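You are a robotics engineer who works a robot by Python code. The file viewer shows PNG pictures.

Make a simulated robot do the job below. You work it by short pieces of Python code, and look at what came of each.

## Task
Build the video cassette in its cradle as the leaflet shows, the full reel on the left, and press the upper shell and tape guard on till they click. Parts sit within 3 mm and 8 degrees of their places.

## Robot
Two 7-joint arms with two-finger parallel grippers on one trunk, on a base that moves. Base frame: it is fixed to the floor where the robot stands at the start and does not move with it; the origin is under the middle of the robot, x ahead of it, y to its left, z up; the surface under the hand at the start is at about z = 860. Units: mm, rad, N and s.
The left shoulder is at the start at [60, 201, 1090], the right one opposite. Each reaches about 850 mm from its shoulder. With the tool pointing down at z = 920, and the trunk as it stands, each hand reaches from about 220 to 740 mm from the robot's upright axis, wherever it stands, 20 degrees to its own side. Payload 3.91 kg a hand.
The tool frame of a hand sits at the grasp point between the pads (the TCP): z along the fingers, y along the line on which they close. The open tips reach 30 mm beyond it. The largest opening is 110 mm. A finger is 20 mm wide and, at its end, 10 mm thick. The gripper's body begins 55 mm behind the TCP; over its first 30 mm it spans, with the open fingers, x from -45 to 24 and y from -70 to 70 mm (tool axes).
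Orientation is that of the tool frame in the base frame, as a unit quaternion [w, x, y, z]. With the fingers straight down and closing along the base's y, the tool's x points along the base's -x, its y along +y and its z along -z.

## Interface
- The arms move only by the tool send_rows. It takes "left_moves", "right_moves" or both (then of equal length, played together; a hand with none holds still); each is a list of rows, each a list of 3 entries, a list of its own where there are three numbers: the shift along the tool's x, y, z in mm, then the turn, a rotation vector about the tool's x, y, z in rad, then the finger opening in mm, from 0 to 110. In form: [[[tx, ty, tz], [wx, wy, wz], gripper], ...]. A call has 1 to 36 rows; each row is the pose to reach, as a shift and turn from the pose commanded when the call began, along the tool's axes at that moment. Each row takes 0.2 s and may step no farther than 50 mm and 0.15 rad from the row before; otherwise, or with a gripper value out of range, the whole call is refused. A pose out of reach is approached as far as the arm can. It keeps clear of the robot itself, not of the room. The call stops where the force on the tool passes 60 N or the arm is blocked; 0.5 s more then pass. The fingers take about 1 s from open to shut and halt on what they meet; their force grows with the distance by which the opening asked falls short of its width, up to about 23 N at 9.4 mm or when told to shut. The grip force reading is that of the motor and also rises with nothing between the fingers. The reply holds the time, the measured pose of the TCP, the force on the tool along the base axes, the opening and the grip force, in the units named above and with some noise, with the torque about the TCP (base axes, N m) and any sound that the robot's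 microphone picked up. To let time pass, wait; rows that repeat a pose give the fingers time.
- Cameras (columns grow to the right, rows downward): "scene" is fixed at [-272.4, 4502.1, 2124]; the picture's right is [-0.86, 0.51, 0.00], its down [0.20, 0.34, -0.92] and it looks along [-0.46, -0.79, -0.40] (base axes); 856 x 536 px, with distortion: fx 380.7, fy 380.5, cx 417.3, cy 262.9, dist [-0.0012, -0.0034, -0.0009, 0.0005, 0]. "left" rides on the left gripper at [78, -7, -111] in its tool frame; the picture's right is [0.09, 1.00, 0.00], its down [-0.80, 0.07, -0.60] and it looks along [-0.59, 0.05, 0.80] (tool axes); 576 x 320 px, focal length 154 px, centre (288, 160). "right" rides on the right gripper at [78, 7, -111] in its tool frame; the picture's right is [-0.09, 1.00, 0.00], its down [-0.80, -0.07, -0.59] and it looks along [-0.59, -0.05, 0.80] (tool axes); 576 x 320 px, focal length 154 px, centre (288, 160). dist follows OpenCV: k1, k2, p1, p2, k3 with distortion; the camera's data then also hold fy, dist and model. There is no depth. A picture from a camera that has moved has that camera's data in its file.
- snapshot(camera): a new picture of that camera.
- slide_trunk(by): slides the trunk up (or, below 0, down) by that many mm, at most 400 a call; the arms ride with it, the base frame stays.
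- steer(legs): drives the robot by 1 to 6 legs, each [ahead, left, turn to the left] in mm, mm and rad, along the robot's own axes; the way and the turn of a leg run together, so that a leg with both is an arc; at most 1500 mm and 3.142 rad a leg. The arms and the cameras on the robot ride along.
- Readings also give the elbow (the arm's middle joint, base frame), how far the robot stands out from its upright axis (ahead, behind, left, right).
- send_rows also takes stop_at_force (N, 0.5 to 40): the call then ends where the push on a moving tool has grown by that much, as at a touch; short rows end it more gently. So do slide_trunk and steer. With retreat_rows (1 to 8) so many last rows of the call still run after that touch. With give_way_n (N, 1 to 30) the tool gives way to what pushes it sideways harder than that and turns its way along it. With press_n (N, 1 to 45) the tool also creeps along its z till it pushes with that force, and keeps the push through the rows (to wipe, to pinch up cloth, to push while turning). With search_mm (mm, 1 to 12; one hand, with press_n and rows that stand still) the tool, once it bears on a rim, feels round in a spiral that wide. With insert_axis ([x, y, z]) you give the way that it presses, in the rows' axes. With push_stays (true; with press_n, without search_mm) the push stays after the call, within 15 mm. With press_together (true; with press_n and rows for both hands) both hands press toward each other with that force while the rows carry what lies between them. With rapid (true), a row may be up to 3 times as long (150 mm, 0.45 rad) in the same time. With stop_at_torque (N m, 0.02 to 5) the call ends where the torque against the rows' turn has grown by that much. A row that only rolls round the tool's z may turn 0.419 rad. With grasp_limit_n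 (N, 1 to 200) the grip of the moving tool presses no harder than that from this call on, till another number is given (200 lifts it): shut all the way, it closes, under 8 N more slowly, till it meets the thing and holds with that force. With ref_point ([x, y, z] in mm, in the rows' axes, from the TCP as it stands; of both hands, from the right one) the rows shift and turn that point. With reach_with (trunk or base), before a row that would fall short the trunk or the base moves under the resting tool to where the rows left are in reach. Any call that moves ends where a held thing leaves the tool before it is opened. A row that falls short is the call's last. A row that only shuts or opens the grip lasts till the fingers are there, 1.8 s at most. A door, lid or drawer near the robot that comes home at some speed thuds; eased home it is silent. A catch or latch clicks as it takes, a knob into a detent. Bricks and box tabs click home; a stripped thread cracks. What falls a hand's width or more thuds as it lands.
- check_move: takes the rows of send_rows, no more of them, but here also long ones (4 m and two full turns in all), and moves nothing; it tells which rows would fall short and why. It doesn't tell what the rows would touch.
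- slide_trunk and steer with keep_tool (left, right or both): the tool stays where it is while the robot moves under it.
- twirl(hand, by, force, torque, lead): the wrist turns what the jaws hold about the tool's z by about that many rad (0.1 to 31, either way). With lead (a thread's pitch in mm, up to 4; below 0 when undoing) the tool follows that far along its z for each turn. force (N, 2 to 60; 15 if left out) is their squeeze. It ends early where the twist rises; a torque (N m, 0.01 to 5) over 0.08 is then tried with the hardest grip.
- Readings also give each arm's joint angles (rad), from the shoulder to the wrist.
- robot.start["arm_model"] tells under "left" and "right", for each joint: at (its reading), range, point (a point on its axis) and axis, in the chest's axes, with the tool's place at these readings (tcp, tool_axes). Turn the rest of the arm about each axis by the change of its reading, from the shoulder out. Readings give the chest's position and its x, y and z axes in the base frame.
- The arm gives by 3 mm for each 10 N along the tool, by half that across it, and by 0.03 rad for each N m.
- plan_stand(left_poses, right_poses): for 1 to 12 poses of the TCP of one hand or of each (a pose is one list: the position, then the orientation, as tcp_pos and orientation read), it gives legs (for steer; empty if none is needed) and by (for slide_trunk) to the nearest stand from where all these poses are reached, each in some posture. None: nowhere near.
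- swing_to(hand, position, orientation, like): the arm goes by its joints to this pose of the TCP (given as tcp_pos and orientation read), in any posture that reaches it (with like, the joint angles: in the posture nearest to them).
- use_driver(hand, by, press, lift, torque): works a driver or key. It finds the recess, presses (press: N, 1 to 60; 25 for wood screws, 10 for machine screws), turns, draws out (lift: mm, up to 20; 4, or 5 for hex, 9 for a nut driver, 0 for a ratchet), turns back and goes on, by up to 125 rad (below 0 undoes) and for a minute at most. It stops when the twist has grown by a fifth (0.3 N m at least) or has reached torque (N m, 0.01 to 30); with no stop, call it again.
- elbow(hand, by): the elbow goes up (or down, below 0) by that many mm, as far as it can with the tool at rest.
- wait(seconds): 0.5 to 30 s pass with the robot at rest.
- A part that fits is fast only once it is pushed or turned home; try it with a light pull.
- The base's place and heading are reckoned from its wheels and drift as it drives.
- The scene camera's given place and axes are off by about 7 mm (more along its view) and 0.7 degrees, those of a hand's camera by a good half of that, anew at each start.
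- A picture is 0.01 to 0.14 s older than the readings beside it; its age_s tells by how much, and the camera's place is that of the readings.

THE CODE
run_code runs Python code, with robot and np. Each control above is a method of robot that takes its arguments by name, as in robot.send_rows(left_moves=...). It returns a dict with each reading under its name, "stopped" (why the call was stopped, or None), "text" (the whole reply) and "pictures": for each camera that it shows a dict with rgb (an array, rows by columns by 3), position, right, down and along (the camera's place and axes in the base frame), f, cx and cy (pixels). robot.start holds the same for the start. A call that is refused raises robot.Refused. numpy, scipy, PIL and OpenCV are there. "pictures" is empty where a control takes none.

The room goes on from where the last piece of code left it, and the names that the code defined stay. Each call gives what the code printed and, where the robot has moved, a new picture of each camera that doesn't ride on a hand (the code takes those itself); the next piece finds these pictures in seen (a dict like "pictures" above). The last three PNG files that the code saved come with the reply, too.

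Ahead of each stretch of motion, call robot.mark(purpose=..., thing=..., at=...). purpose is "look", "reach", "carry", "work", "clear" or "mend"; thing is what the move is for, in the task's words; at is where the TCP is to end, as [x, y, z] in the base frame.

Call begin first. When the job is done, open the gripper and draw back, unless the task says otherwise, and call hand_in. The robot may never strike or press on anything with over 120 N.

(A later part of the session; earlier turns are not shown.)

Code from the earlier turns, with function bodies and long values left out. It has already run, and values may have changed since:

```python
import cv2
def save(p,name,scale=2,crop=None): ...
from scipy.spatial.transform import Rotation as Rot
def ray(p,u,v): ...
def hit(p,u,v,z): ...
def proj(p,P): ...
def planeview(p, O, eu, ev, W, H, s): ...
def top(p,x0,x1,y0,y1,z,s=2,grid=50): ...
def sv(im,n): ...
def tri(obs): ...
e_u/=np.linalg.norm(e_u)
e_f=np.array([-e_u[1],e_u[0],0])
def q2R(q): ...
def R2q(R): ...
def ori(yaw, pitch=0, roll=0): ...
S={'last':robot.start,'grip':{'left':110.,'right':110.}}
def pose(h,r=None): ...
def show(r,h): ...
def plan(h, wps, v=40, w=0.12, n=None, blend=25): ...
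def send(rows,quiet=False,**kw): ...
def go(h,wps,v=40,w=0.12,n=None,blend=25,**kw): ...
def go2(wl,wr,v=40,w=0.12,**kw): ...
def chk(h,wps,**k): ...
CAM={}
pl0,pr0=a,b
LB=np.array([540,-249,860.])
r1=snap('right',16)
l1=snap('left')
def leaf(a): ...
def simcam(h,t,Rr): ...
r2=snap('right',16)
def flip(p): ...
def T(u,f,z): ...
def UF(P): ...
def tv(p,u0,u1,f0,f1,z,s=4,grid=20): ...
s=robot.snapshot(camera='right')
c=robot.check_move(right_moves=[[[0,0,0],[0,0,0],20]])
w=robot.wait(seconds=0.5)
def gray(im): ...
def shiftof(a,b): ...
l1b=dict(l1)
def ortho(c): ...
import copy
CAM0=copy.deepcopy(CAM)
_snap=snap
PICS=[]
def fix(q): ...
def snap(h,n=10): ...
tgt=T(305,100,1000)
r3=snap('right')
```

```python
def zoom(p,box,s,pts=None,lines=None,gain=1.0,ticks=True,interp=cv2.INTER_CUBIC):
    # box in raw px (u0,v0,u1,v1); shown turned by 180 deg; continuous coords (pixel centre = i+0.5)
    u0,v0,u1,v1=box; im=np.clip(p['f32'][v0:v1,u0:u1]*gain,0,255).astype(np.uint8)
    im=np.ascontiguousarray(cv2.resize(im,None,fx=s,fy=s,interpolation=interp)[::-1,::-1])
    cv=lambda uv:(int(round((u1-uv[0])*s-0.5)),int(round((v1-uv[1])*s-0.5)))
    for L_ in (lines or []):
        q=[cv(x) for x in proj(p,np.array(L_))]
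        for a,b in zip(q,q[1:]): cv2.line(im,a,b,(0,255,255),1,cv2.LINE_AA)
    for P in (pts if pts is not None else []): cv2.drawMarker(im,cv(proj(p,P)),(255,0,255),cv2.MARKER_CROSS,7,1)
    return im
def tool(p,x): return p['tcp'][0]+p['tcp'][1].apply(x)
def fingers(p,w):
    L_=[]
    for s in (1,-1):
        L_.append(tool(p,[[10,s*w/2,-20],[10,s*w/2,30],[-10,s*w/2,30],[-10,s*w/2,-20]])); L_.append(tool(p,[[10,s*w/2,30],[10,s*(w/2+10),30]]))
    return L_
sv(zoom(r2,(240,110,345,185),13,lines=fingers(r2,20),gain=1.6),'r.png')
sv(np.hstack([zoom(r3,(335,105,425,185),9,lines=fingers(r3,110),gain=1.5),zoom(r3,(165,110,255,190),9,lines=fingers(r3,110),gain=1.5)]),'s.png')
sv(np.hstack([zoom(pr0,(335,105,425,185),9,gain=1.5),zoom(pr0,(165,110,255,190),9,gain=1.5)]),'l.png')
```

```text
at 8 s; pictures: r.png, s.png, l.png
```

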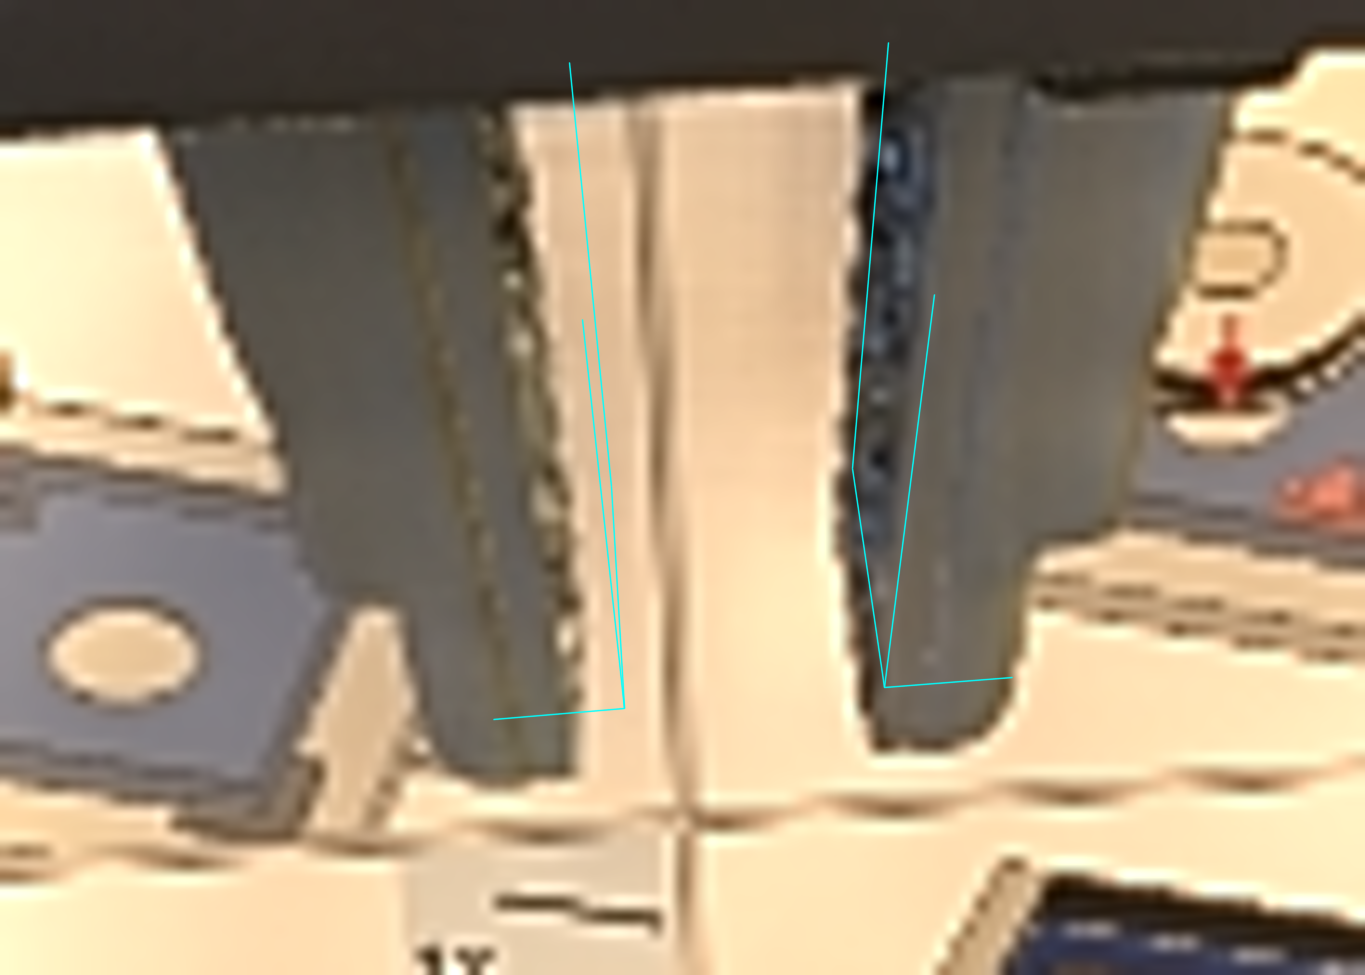

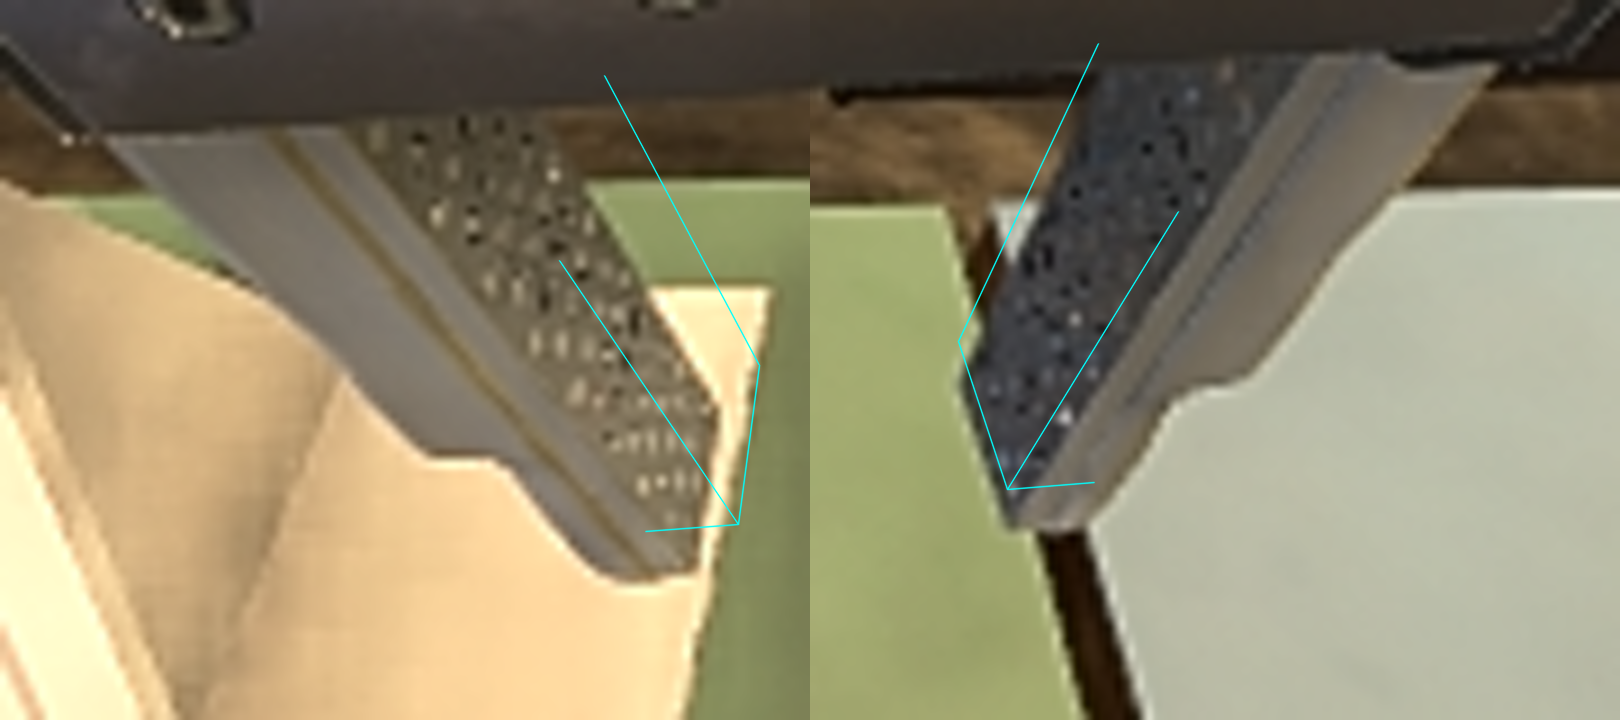

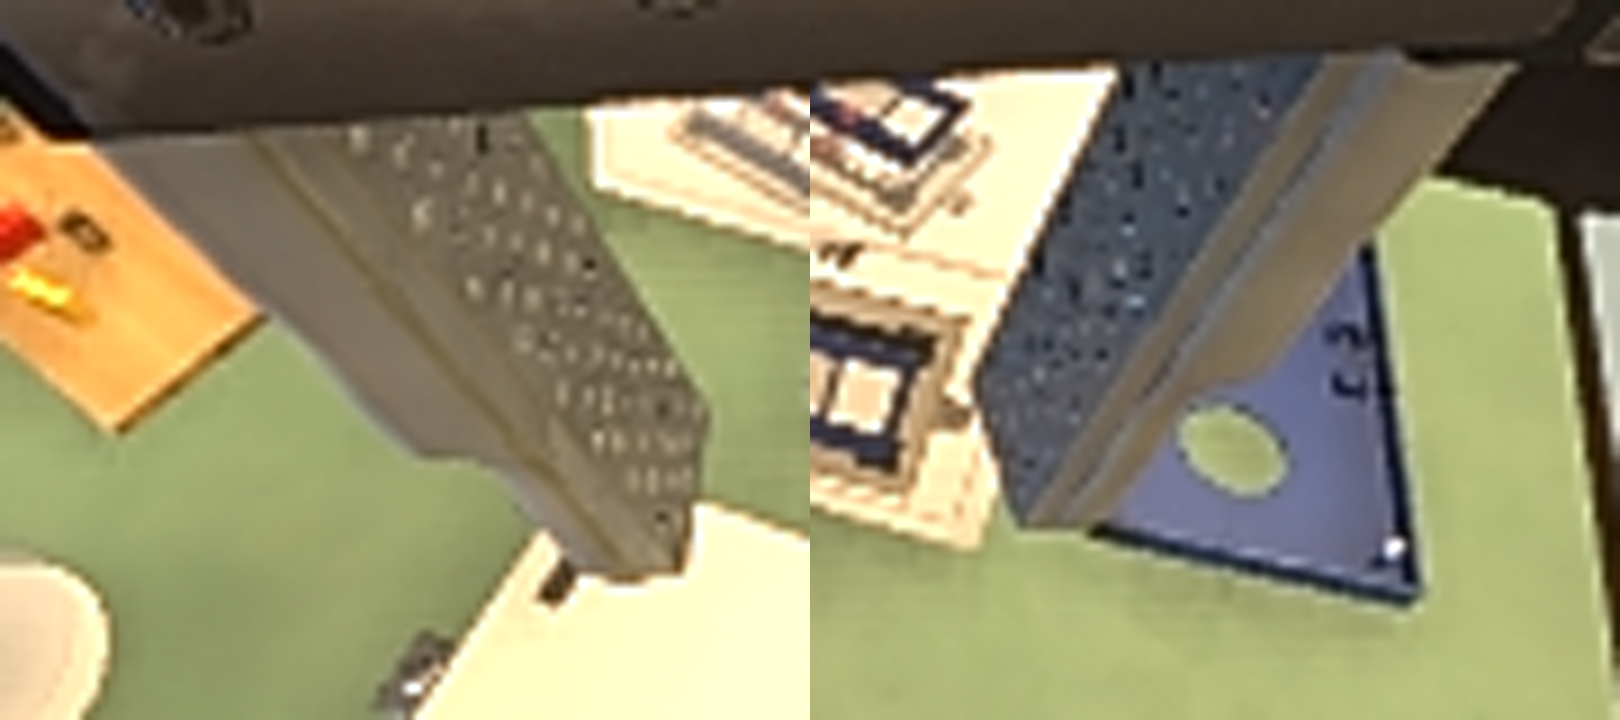

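```python
from scipy.optimize import least_squares
up,nl=leaf(60)
O=LB-e_u*230+up*310; s=3
def handmask(p,w):
    m=np.ones((320,576),np.uint8)*255
    poly=[(165,182),(420,165),(452,200),(545,290),(550,320),(70,320),(135,220)]
    cv2.fillPoly(m,[np.array(poly)],0)
    for sg in (1,-1):
        P=[[x,sg*(w/2+y),z] for x in (-12,18) for y,z in [(-3,30),(14,30),(22,10),(22,-50),(-3,-50)]]
        cv2.fillConvexPoly(m,cv2.convexHull(proj(p,tool(p,P)).astype(np.int32)),0)
    return m
views=[(pr0,110),(r1,20),(r2,20),(r3,108)]
rect=[];msk=[]
for p,w in views:
    rect.append(cv2.GaussianBlur(np.log(gray(planeview(p,O,e_u,-up,460,330,s))+20),(0,0),3.0))
    q=dict(p);q['rgb']=handmask(p,w); msk.append(planeview(q,O,e_u,-up,460,330,s)>250)
def match(A,B,c,hw,sr):
    x,y=c; tpl=A[y-hw:y+hw+1,x-hw:x+hw+1]; Bp=cv2.copyMakeBorder(B,sr,sr,sr,sr,cv2.BORDER_REPLICATE); win=Bp[y-hw:y+hw+1+2*sr,x-hw:x+hw+1+2*sr]
    m=cv2.matchTemplate(win,tpl,cv2.TM_CCOEFF_NORMED); i,j=np.unravel_index(m.argmax(),m.shape)
    if i in (0,2*sr) or j in (0,2*sr): return None
    g=np.array([m[i,j+1]-m[i,j-1],m[i+1,j]-m[i-1,j]])/2
    hxy=(m[i+1,j+1]+m[i-1,j-1]-m[i+1,j-1]-m[i-1,j+1])/4
    H=np.array([[m[i,j+1]+m[i,j-1]-2*m[i,j],hxy],[hxy,m[i+1,j]+m[i-1,j]-2*m[i,j]]])
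    if np.linalg.eigvalsh(-H)[0]<0.002: return None
    d=-np.linalg.solve(H,g); return np.array([x+j-sr,y+i-sr])+d,m[i,j]
tracks=[];hw=45
for x in range(110,1290,60):
  for y in range(130,890,60):
    ok=[i for i in (2,1,3,0) if msk[i][y-hw:y+hw,x-hw:x+hw].all()]
    if len(ok)<2 or rect[ok[0]][y-hw:y+hw,x-hw:x+hw].std()<0.08: continue
    tr=[(ok[0],np.array([x,y],float))]
    for i in ok[1:]:
        m=match(rect[ok[0]],rect[i],(x,y),hw,36)
        if m and m[1]>0.93: tr.append((i,m[0]))
    if len(tr)>1: tracks.append([(views[i][0],*proj(views[i][0],O+e_u*c[0]/s-up*c[1]/s)) for i,c in tr])
print(len(tracks),[sum(any(o[0] is p for o in t) for t in tracks) for p,w in views])
# finger corners: (w, side, x, u, v)
FC={'right':[(20,1,10,345-578/13,185-775/13),(20,-1,10,345-873/13,185-750/13),(110,1,10,425-682/9,185-570/9),(110,-1,10,255-212/9,190-525/9),(110,1,-10,425-710/9,185-410/9),(110,-1,-10,255-163/9,190-378/9),(107.8,1,10,425-695/9,185-573/9),(107.8,-1,10,255-200/9,190-528/9),(107.8,1,-10,425-722/9,185-410/9),(107.8,-1,-10,255-150/9,190-380/9)]}
FOC={'left':154.5,'right':154.5}
def setcam(h,x):
    dR=Rot.from_rotvec(np.radians(x[3:6])); CAM[h]=dict(pos=CAM0[h]['pos']+x[:3],**{k:dR.apply(CAM0[h][k]) for k in ('right','down','along')})
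    for p in PICS:
        if p['hand']==h: fix(p)
def tri0(obs):
    A=np.zeros((3,3));b=np.zeros(3)
    for p,u,v in obs:
        o,d=ray(p,u,v);M=np.eye(3)-np.outer(d,d);A+=M;b+=M@o
    return np.linalg.solve(A,b)
def res(x,wf=1,parts=False):
    setcam('right',x); a=[];Xs=[]
    for t in tracks:
        X=tri0(t);Xs.append(X); a+=[(proj(p,X)-[u,v]) for p,u,v in t]
    Xs=np.array(Xs); c0=Xs.mean(0); n=np.linalg.svd(Xs-c0)[2][2]; n*=np.sign(n[2]); pl_=(Xs-c0)@n
    c=simcam('right',np.zeros(3),Rot.identity())
    b=[proj(c,[xx,sg*(w/2+x[6]),30+x[7]])-[u,v] for w,sg,xx,u,v in FC['right']]
    if parts: return np.array(a),np.array(b),pl_,n,c0
    return np.r_[np.ravel(a)/0.4,pl_/1.5,np.ravel(b)/0.4*wf,x[:3]/5,x[3:6]/0.4,x[6]/1,x[7]/1]
for wf in (0,1):
    o=least_squares(res,np.zeros(8),args=(wf,),loss='soft_l1',diff_step=None); a,b,pl_,n,c0=res(o.x,parts=True)
    print(wf,o.x,a.std(),b.std(),pl_.std(),n,np.degrees(np.arccos(n[2])),np.degrees(np.arctan2(-n[1],-n[0])),UF(c0)); print(b.T)
```

```text
73 [20, 58, 73, 1]
0 [-7.814 -1.963  4.734 -0.224 -0.278  0.282  0.     0.   ] 0.620337556707843 0.6257483826941348 1.4854606173474765 [-0.794  0.349  0.497] 60.17027158158954 -23.726454655950906 [ 61.872  55.183 950.892]
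[[-2.003 -0.474 -1.95  -0.616 -1.556 -0.031 -1.716 -0.829 -1.339 -0.436]
 [-1.281 -1.324 -1.892 -1.549 -0.593 -0.249 -1.451 -1.316 -0.501 -0.113]]
1 [-6.83  -3.191  5.063 -0.299 -0.207  0.23   0.705  0.228] 0.6176804833400904 0.39766989674325476 1.4788931898228275 [-0.793  0.351  0.497] 60.16690094593007 -23.855244158207174 [ 62.517  54.113 950.173]
[[-0.123 -0.021 -0.225 -0.042  0.034  0.46   0.013 -0.258  0.255  0.053]
 [-0.214 -0.147 -0.775 -0.416  0.385  0.766 -0.336 -0.181  0.477  0.903]]
at 8 s; pictures: none, as the robot has not moved
```

```python
XR=o.x.copy(); setcam('right',XR)
sv(np.hstack([tv(r3,195,360,-15,205,872,4.5),tv(r1,195,360,-15,205,872,4.5)]),'s.png')
sv(np.hstack([tv(r2,195,360,-15,205,872,4.5),tv(pr0,195,360,-15,205,872,4.5)]),'r.png')
def fl(u,v,k=2.5): return 576-u/k,320-v/k
def hitplane(p,u,v,c0,n):
    o_,d=ray(p,u,v); return o_+d*((c0-o_)@n)/(d@n)
for uv in [(515,767),(357,385),(297,250)]: print('leaflet edge',UF(hitplane(r3,*fl(*uv),c0,n)))
for uv in [(1170,596),(1290,300),(1410,0),(464,659)]: print('leaflet edge r2',UF(hitplane(r2,*fl(*uv),c0,n)))
X,e=tri([(r3,*fl(515,767)),(r2,*fl(1170,596)),(pr0,592/2.5,323/2.5)]);print(UF(X),e)
X,e=tri([(r3,*fl(805,687)),(r2,*fl(1337,533)),(r1,*fl(1315,748)),(pr0,470/2.5,307/2.5)]);print(UF(X),e)
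```

```text
leaflet edge [206.804   0.965 861.094]
leaflet edge [ 211.908   95.118 1025.385]
leaflet edge [ 211.87   111.511 1053.966]
leaflet edge r2 [210.721   1.645 862.376]
leaflet edge r2 [ 211.533   89.606 1015.764]
leaflet edge r2 [ 211.365  144.628 1111.695]
leaflet edge r2 [-211.883    8.351  863.559]
[208.519   1.306 864.6  ] [[-0.3, -0.1], [-0.1, 0.0], [0.1, 0.1]]
[343.975  24.68  868.2  ] [[-0.0, -0.4], [0.6, -0.9], [-0.7, -1.1], [-0.6, 0.9]]
at 8 s; pictures: s.png, r.png
```

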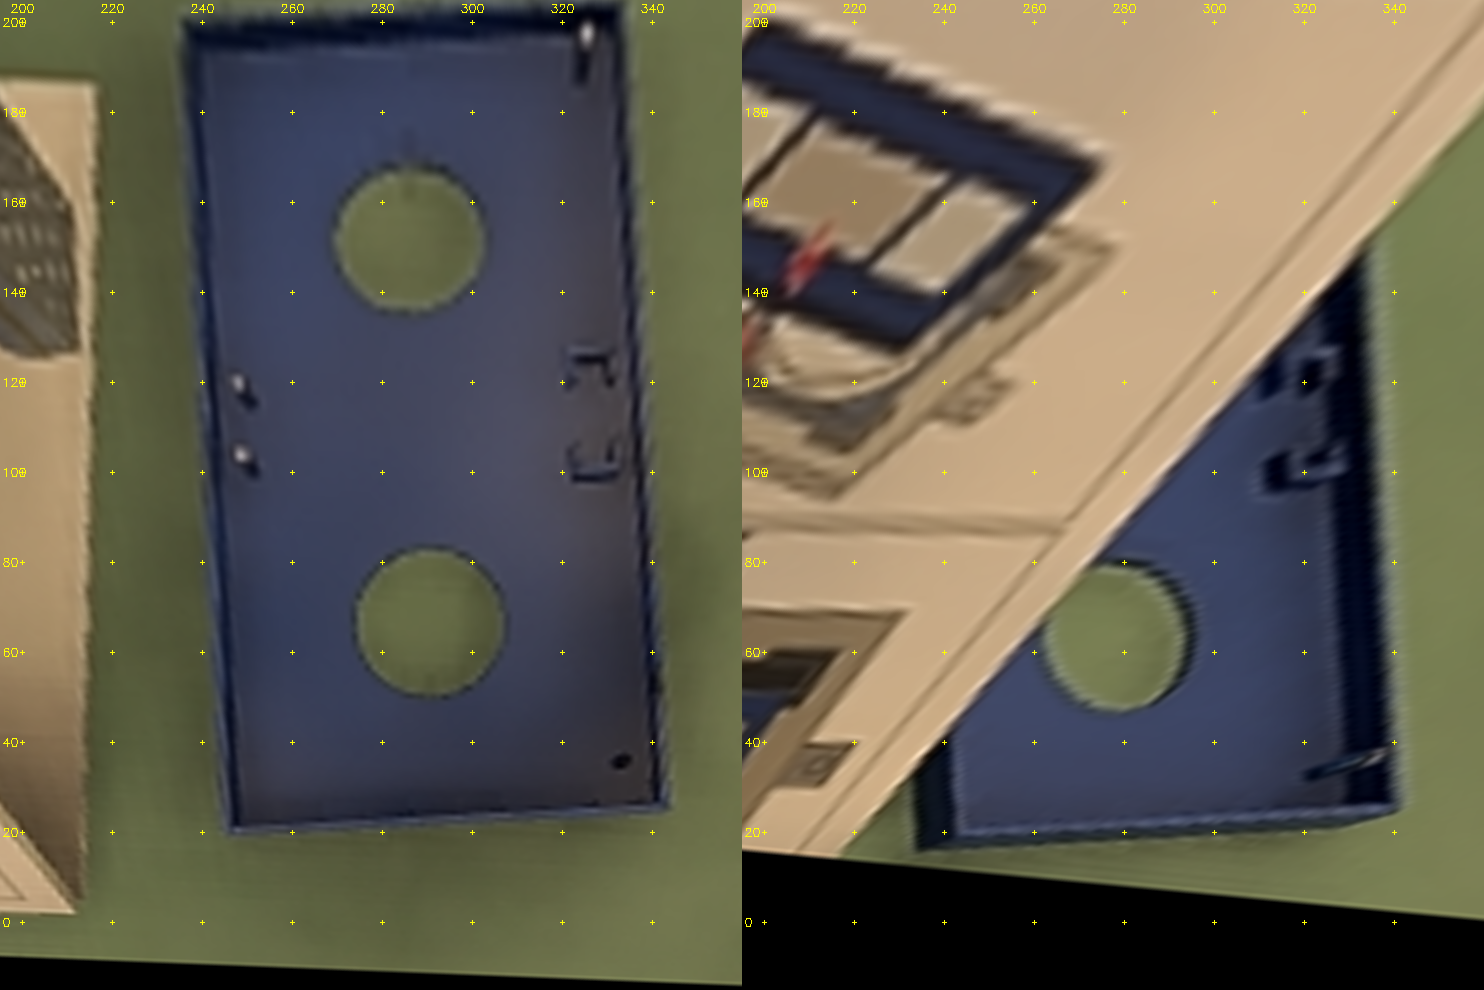

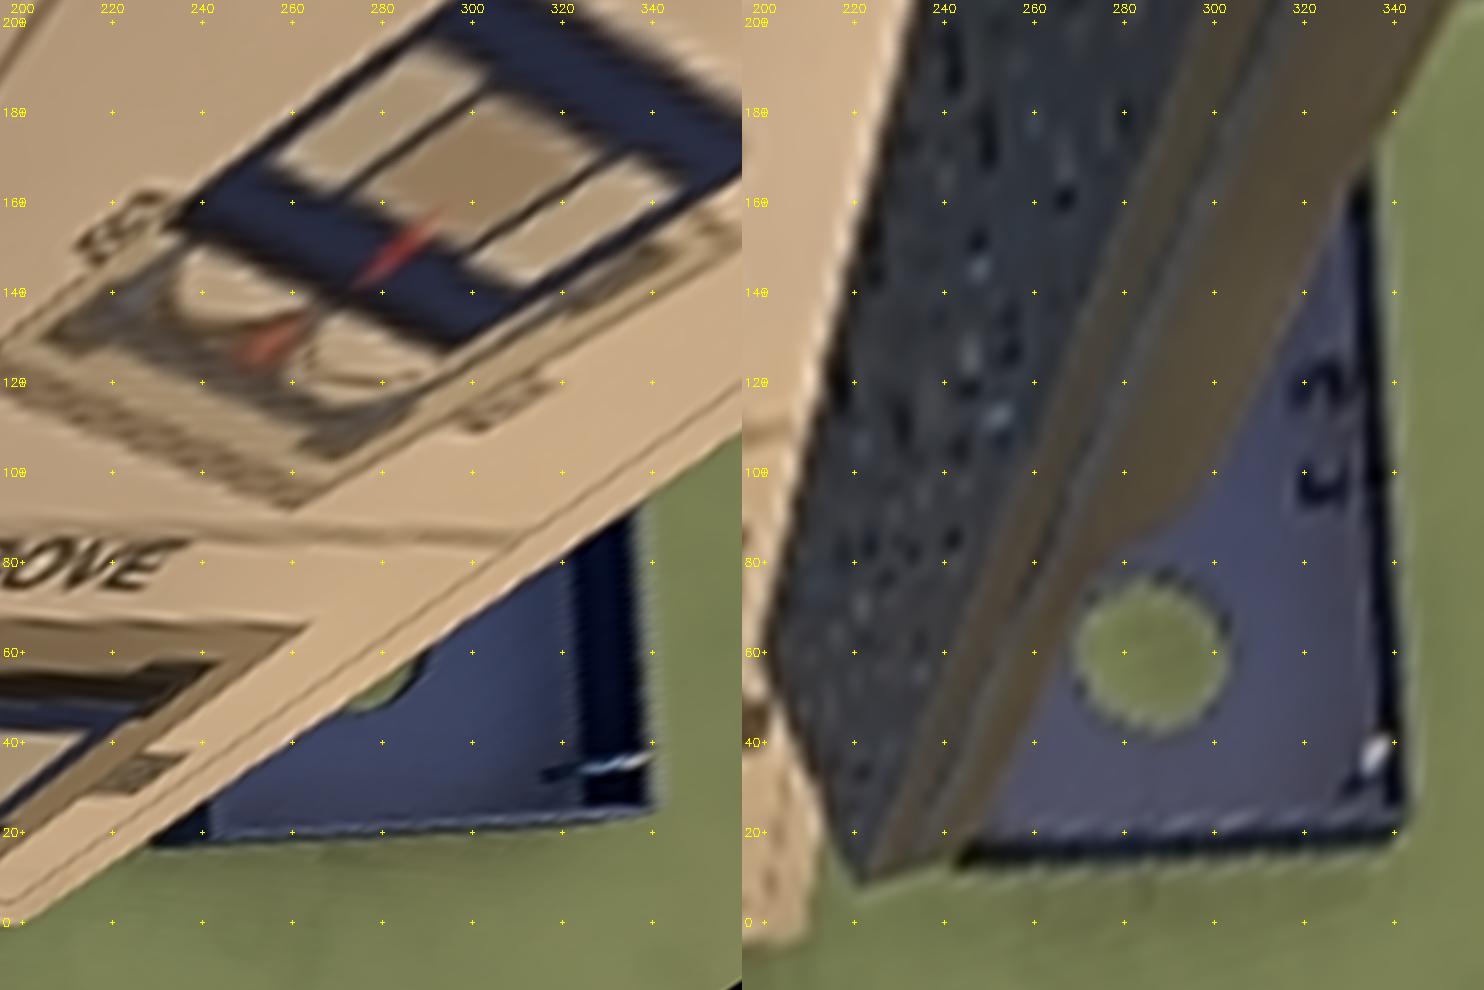

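```python
_plan=plan
def plan(h,wps,v=40,w=0.12,n=None,blend=25):
    rows=_plan(h,wps,v,w,n,blend); g=S['grip'][h]; ge=rows[-1][2]
    for rw in rows:   # openings change in steps of 4 mm or more
        if abs(rw[2]-ge)<4: g=ge
        elif abs(rw[2]-g)>=4: g=rw[2]
        rw[2]=float(round(g,1))
    return rows
YT=np.degrees(np.arctan2(e_f[1],e_f[0])); print(YT)
tgt=T(291.5,113,920)
robot.mark(purpose='reach',thing='lower shell',at=T(290.5,113,890).tolist())
r=go('right',[(T(292.5,112,960),ori(YT+3.2),110),(tgt,None,110)],v=15,stop_at_force=6)
print(UF(pose('right')[0]))
r4=snap('right'); save(flip(r4),'r.png',2.5); sv(np.hstack([tv(r4,210,370,5,215,869,4.8),tv(r3,210,370,5,215,869,4.8)]),'s.png')
```

```text
-23.037998590487785
right t 12.3 pos [ 530.  -563.5  921.3] ypr [-19.58   0.09   0.13] F [-0.1, -0.8, 0.5] T [0.0, 0.0, 0.02] w 107.8 gf 0.1 stopped None
  >> ["right joints allow a turn about the tool's z of: [3.316, -2.967]"]
[293.331 113.874 921.3  ]
at 12 s; pictures: scene, r.png, s.png
```

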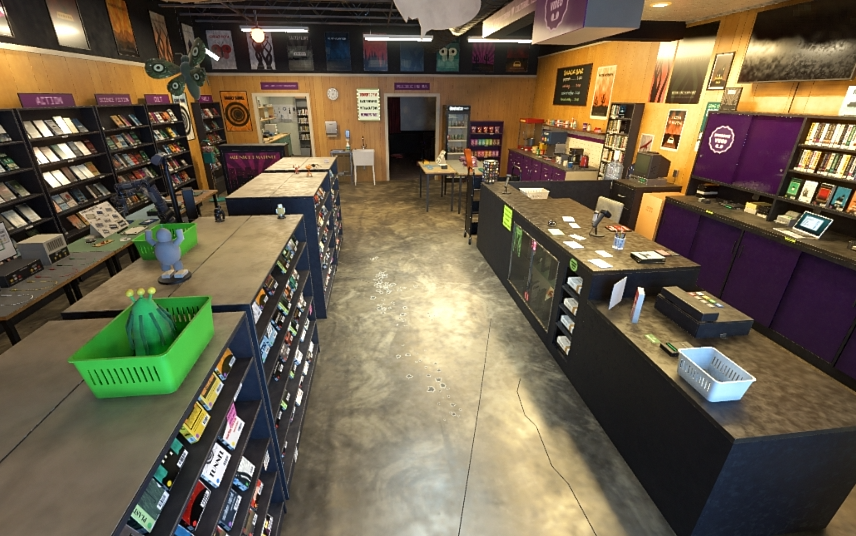

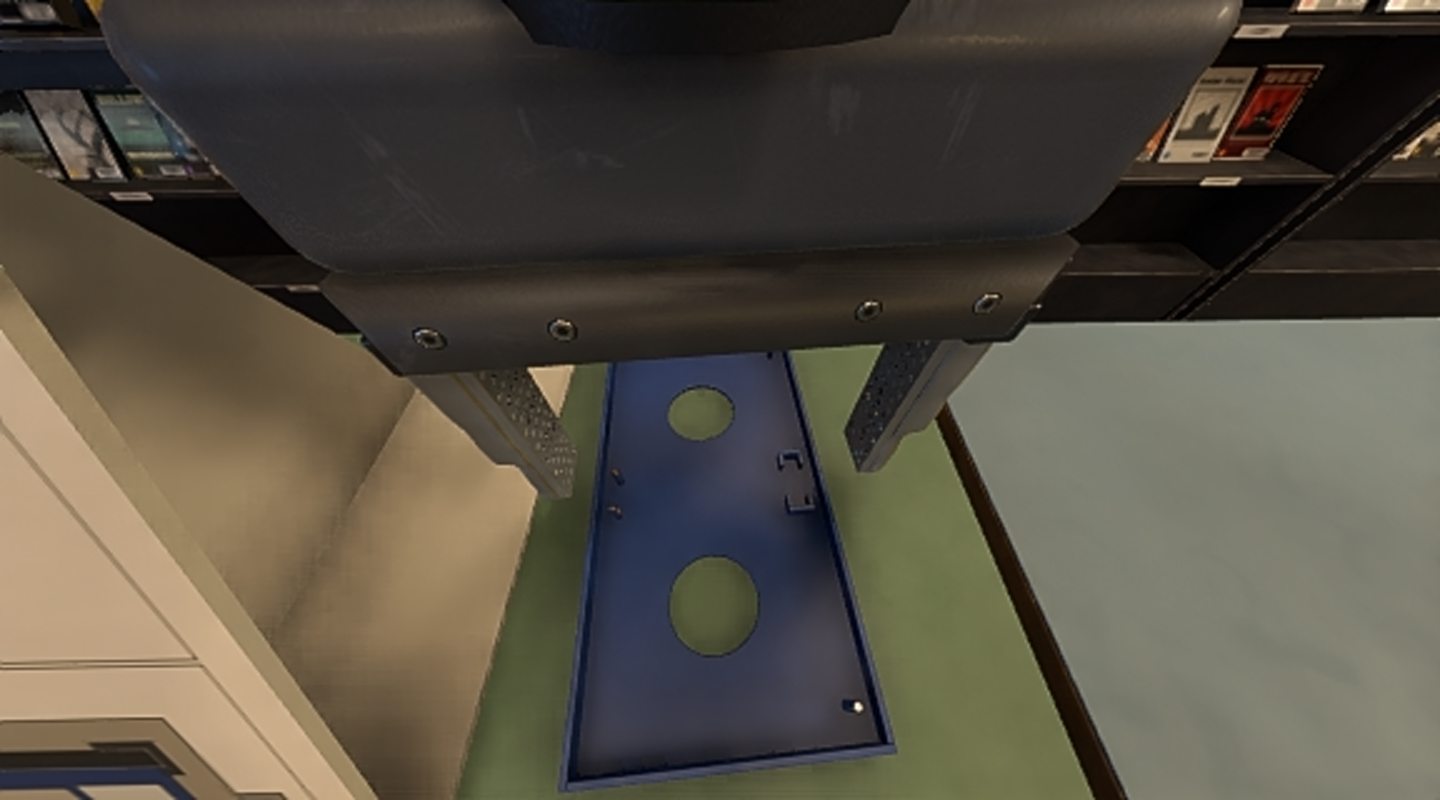

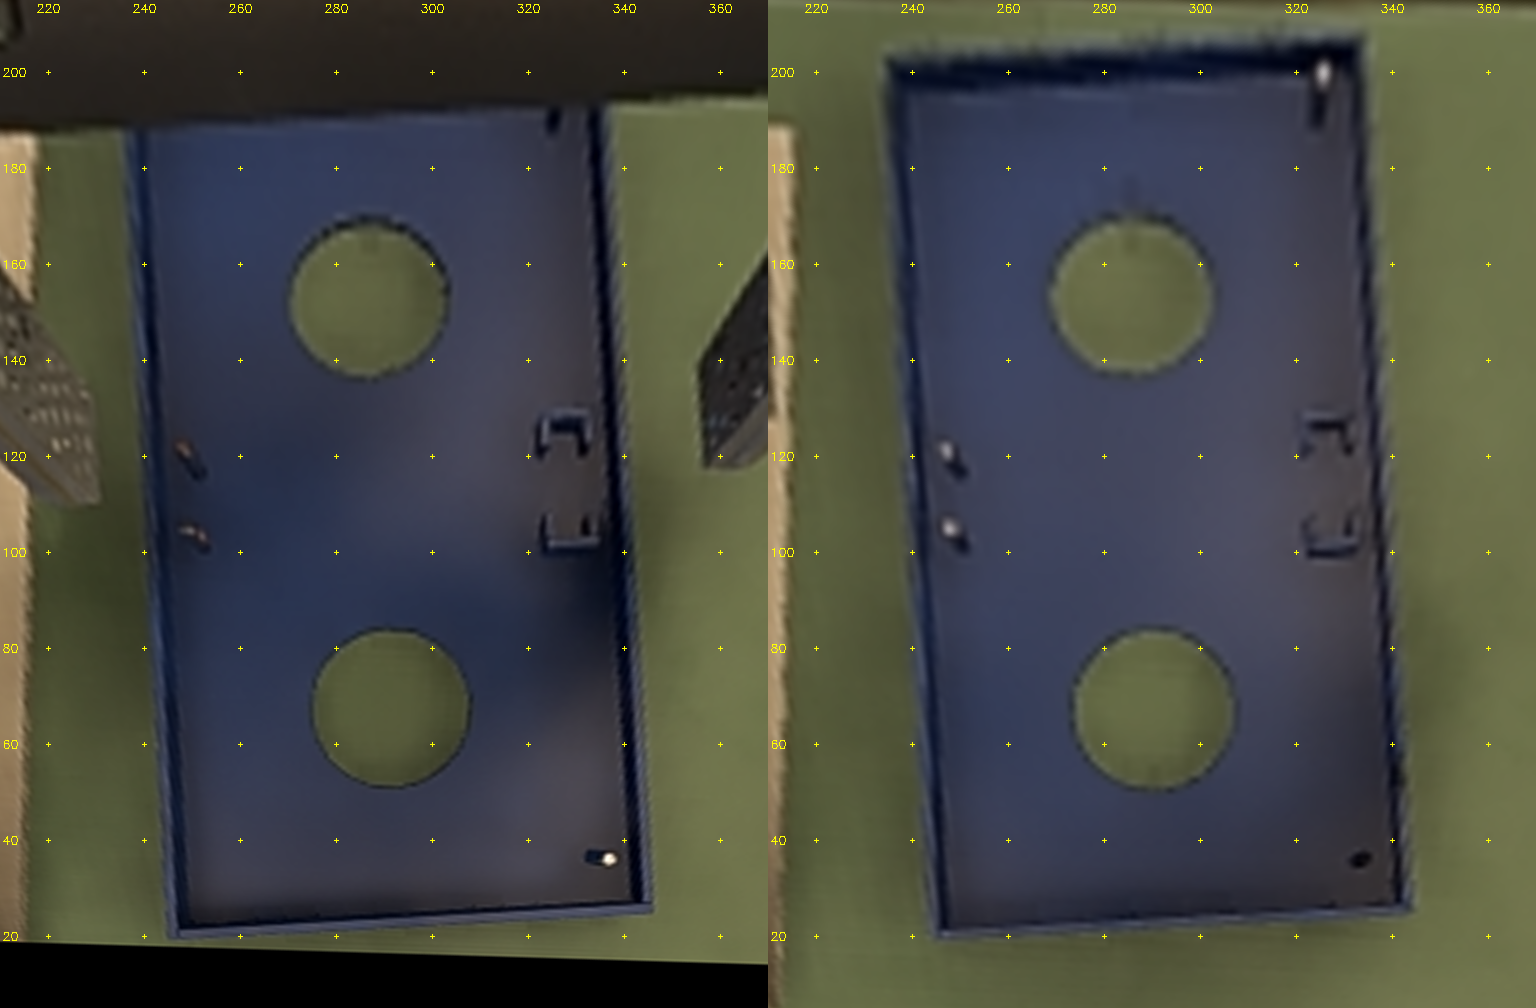

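```python
r=go('right',[(T(291,113.3,903),ori(YT+3.15),110)],v=8,stop_at_force=4); print(UF(pose('right')[0]))
if not r['stopped'] and abs(UF(pose('right')[0])[0]-290.7)<1.5:
    r=go('right',[(T(290.7,113.3,891),ori(YT+3.15),110)],v=4,stop_at_force=4); print(UF(pose('right')[0]))
r5=snap('right'); save(flip(r5),'r.png',2.5); sv(np.hstack([tv(r5,210,370,5,215,869,4.8),tv(r4,210,370,5,215,869,4.8)]),'s.png')
```

```text
right t 13.8 pos [ 530.9 -561.7  901.9] ypr [-20.04  -0.17  -0.38] F [0.5, -0.2, 0.7] T [-0.01, 0.01, -0.02] w 107.8 gf 0.0 stopped None
  >> ["right joints allow a turn about the tool's z of: [3.316, -2.967]"]
[291.322 113.998 901.9  ]
right t 15.7 pos [ 531.6 -559.5  891.3] ypr [-20.04   0.45   0.08] F [0.0, 0.1, -0.2] T [0.01, 0.01, -0.01] w 107.8 gf 0.0 stopped None
  >> ["right joints allow a turn about the tool's z of: [3.491, -2.967]"]
[289.024 113.781 891.3  ]
at 16 s; pictures: scene, r.png, s.png
```

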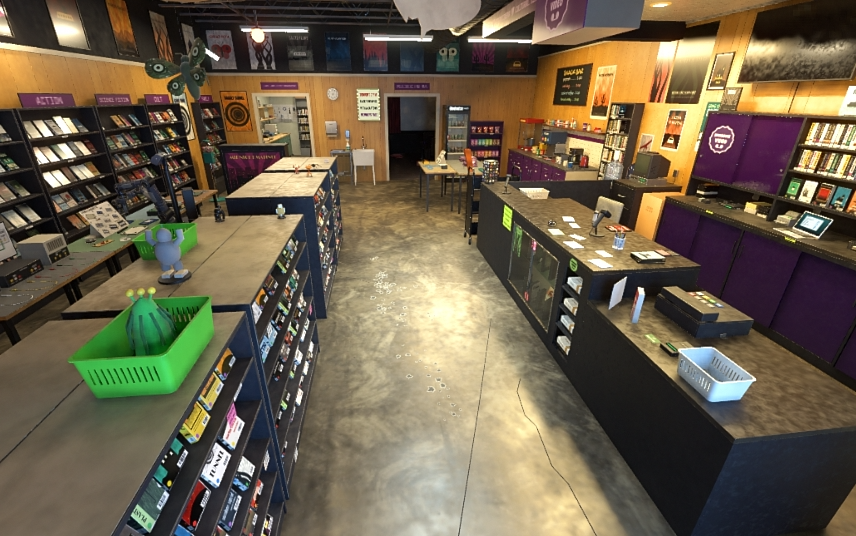

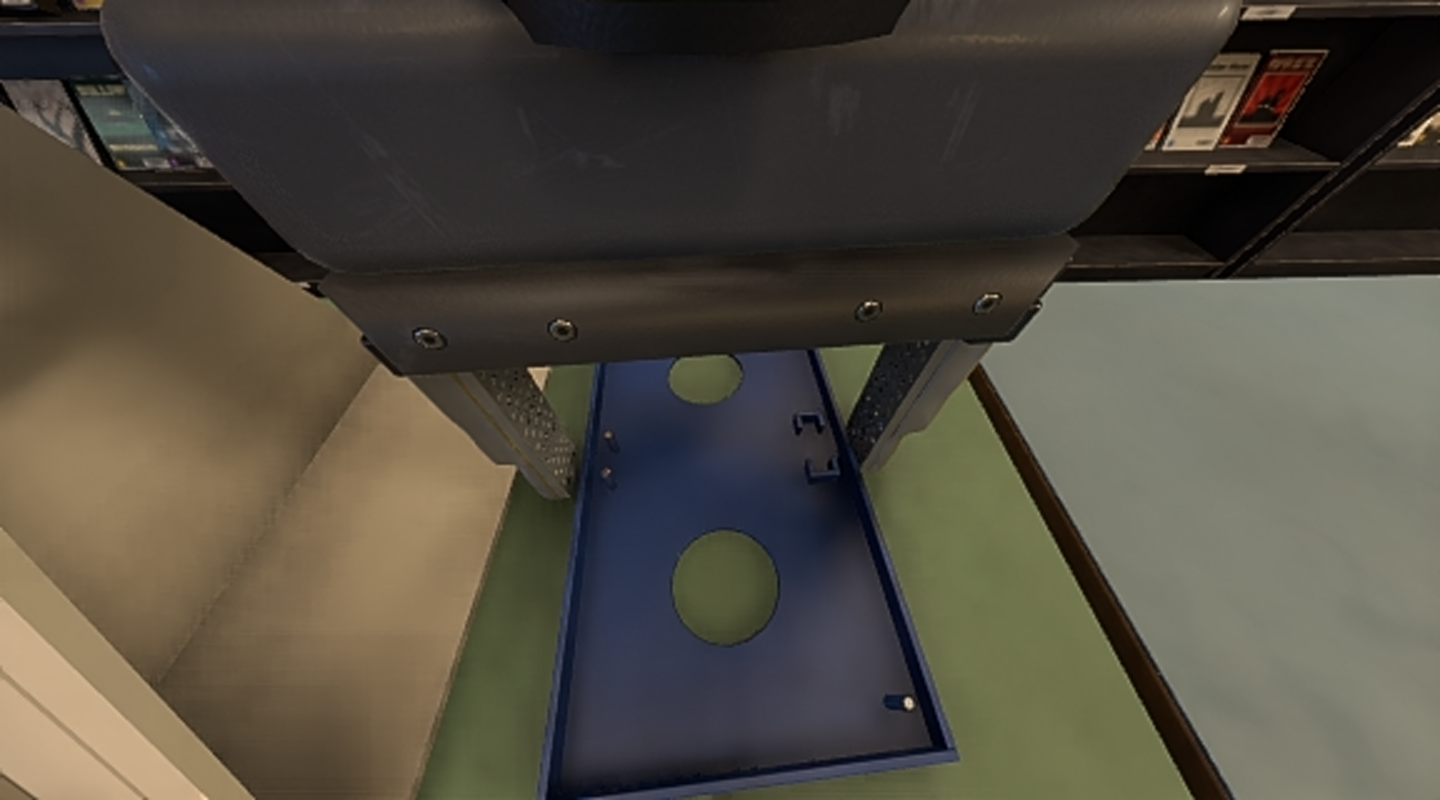

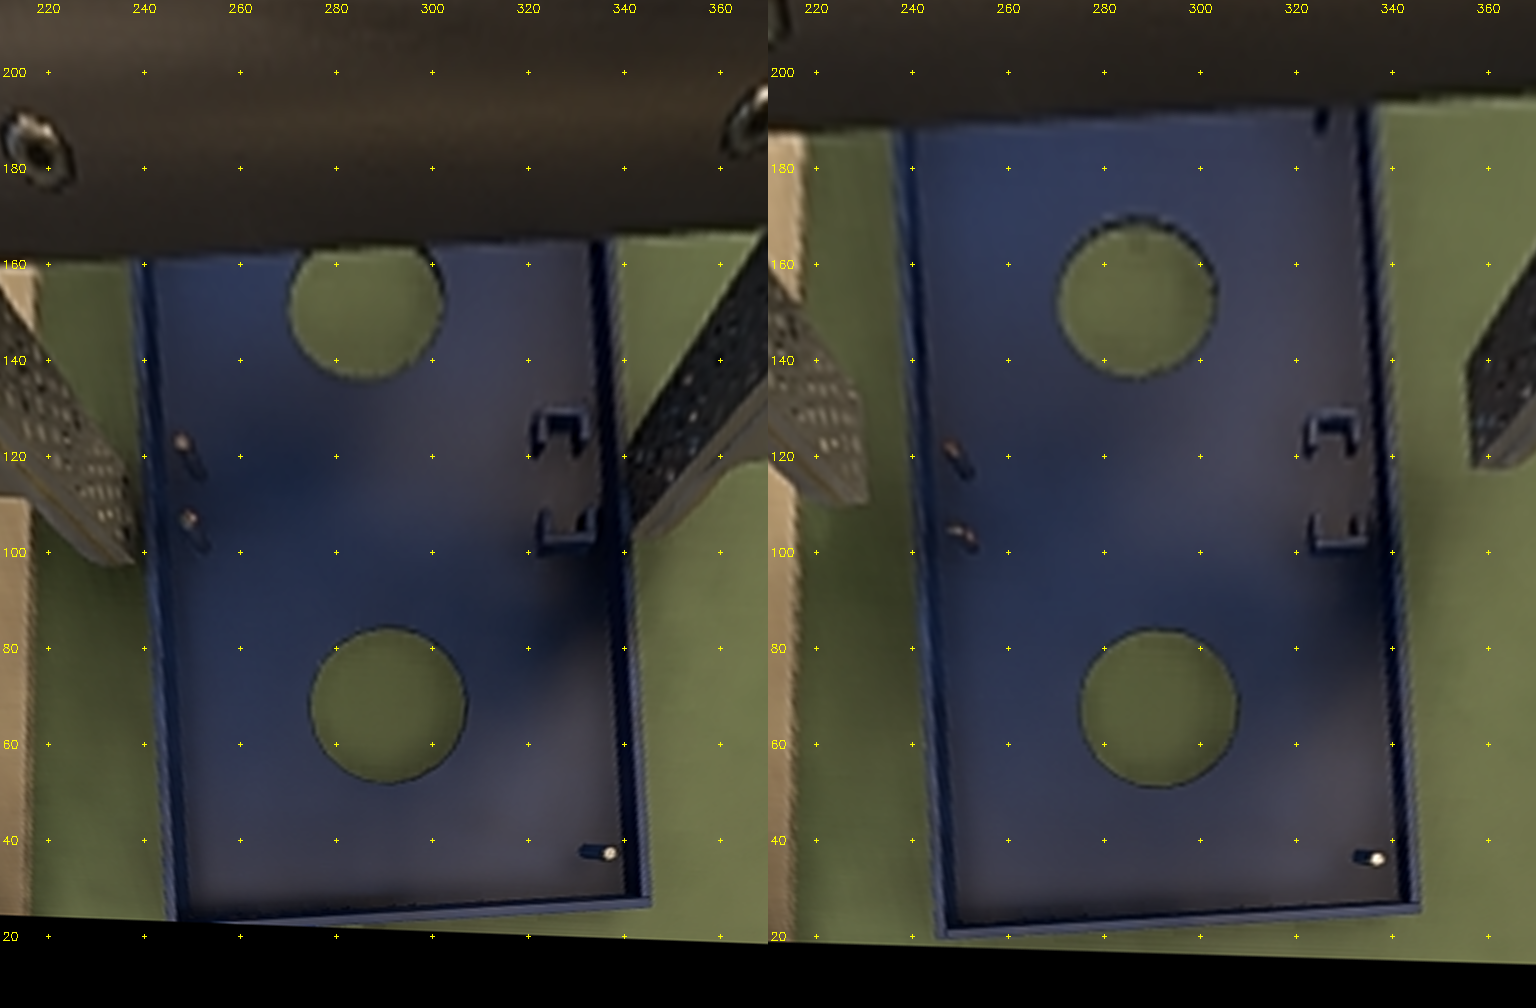

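```python
def grip(h,w,**kw): return send({h:[[[0,0,0],[0,0,0],float(w)]]},**kw)
r=grip('right',0,grasp_limit_n=16)
r6=snap('right'); 
sv(np.hstack([tv(r6,210,370,5,215,869,4.8),tv(r5,210,370,5,215,869,4.8)]),'s.png')
sv(tv(pr0,-180,130,-280,-90,868,5),'r.png')
way=[(T(294,113,925),ori(YT+3),0),(T(300,100,965),ori(YT+3),0),(T(290,-70,975),ori(YT+12),0),(T(130,-165,975),ori(YT+55),0),(T(-27,-180,960),ori(YT+89.3),0)]
chk('right',way)
```

```text
right t 16.7 pos [ 531.7 -559.3  890.8] ypr [-19.81   0.43   0.19] F [0.2, -1.0, 0.7] T [0.05, 0.08, 0.01] w 100.3 gf 14.7 stopped None
  >> ["right joints allow a turn about the tool's z of: [3.491, -2.967]"]
20 every row is in reach
at 17 s; pictures: scene, s.png, r.png
```

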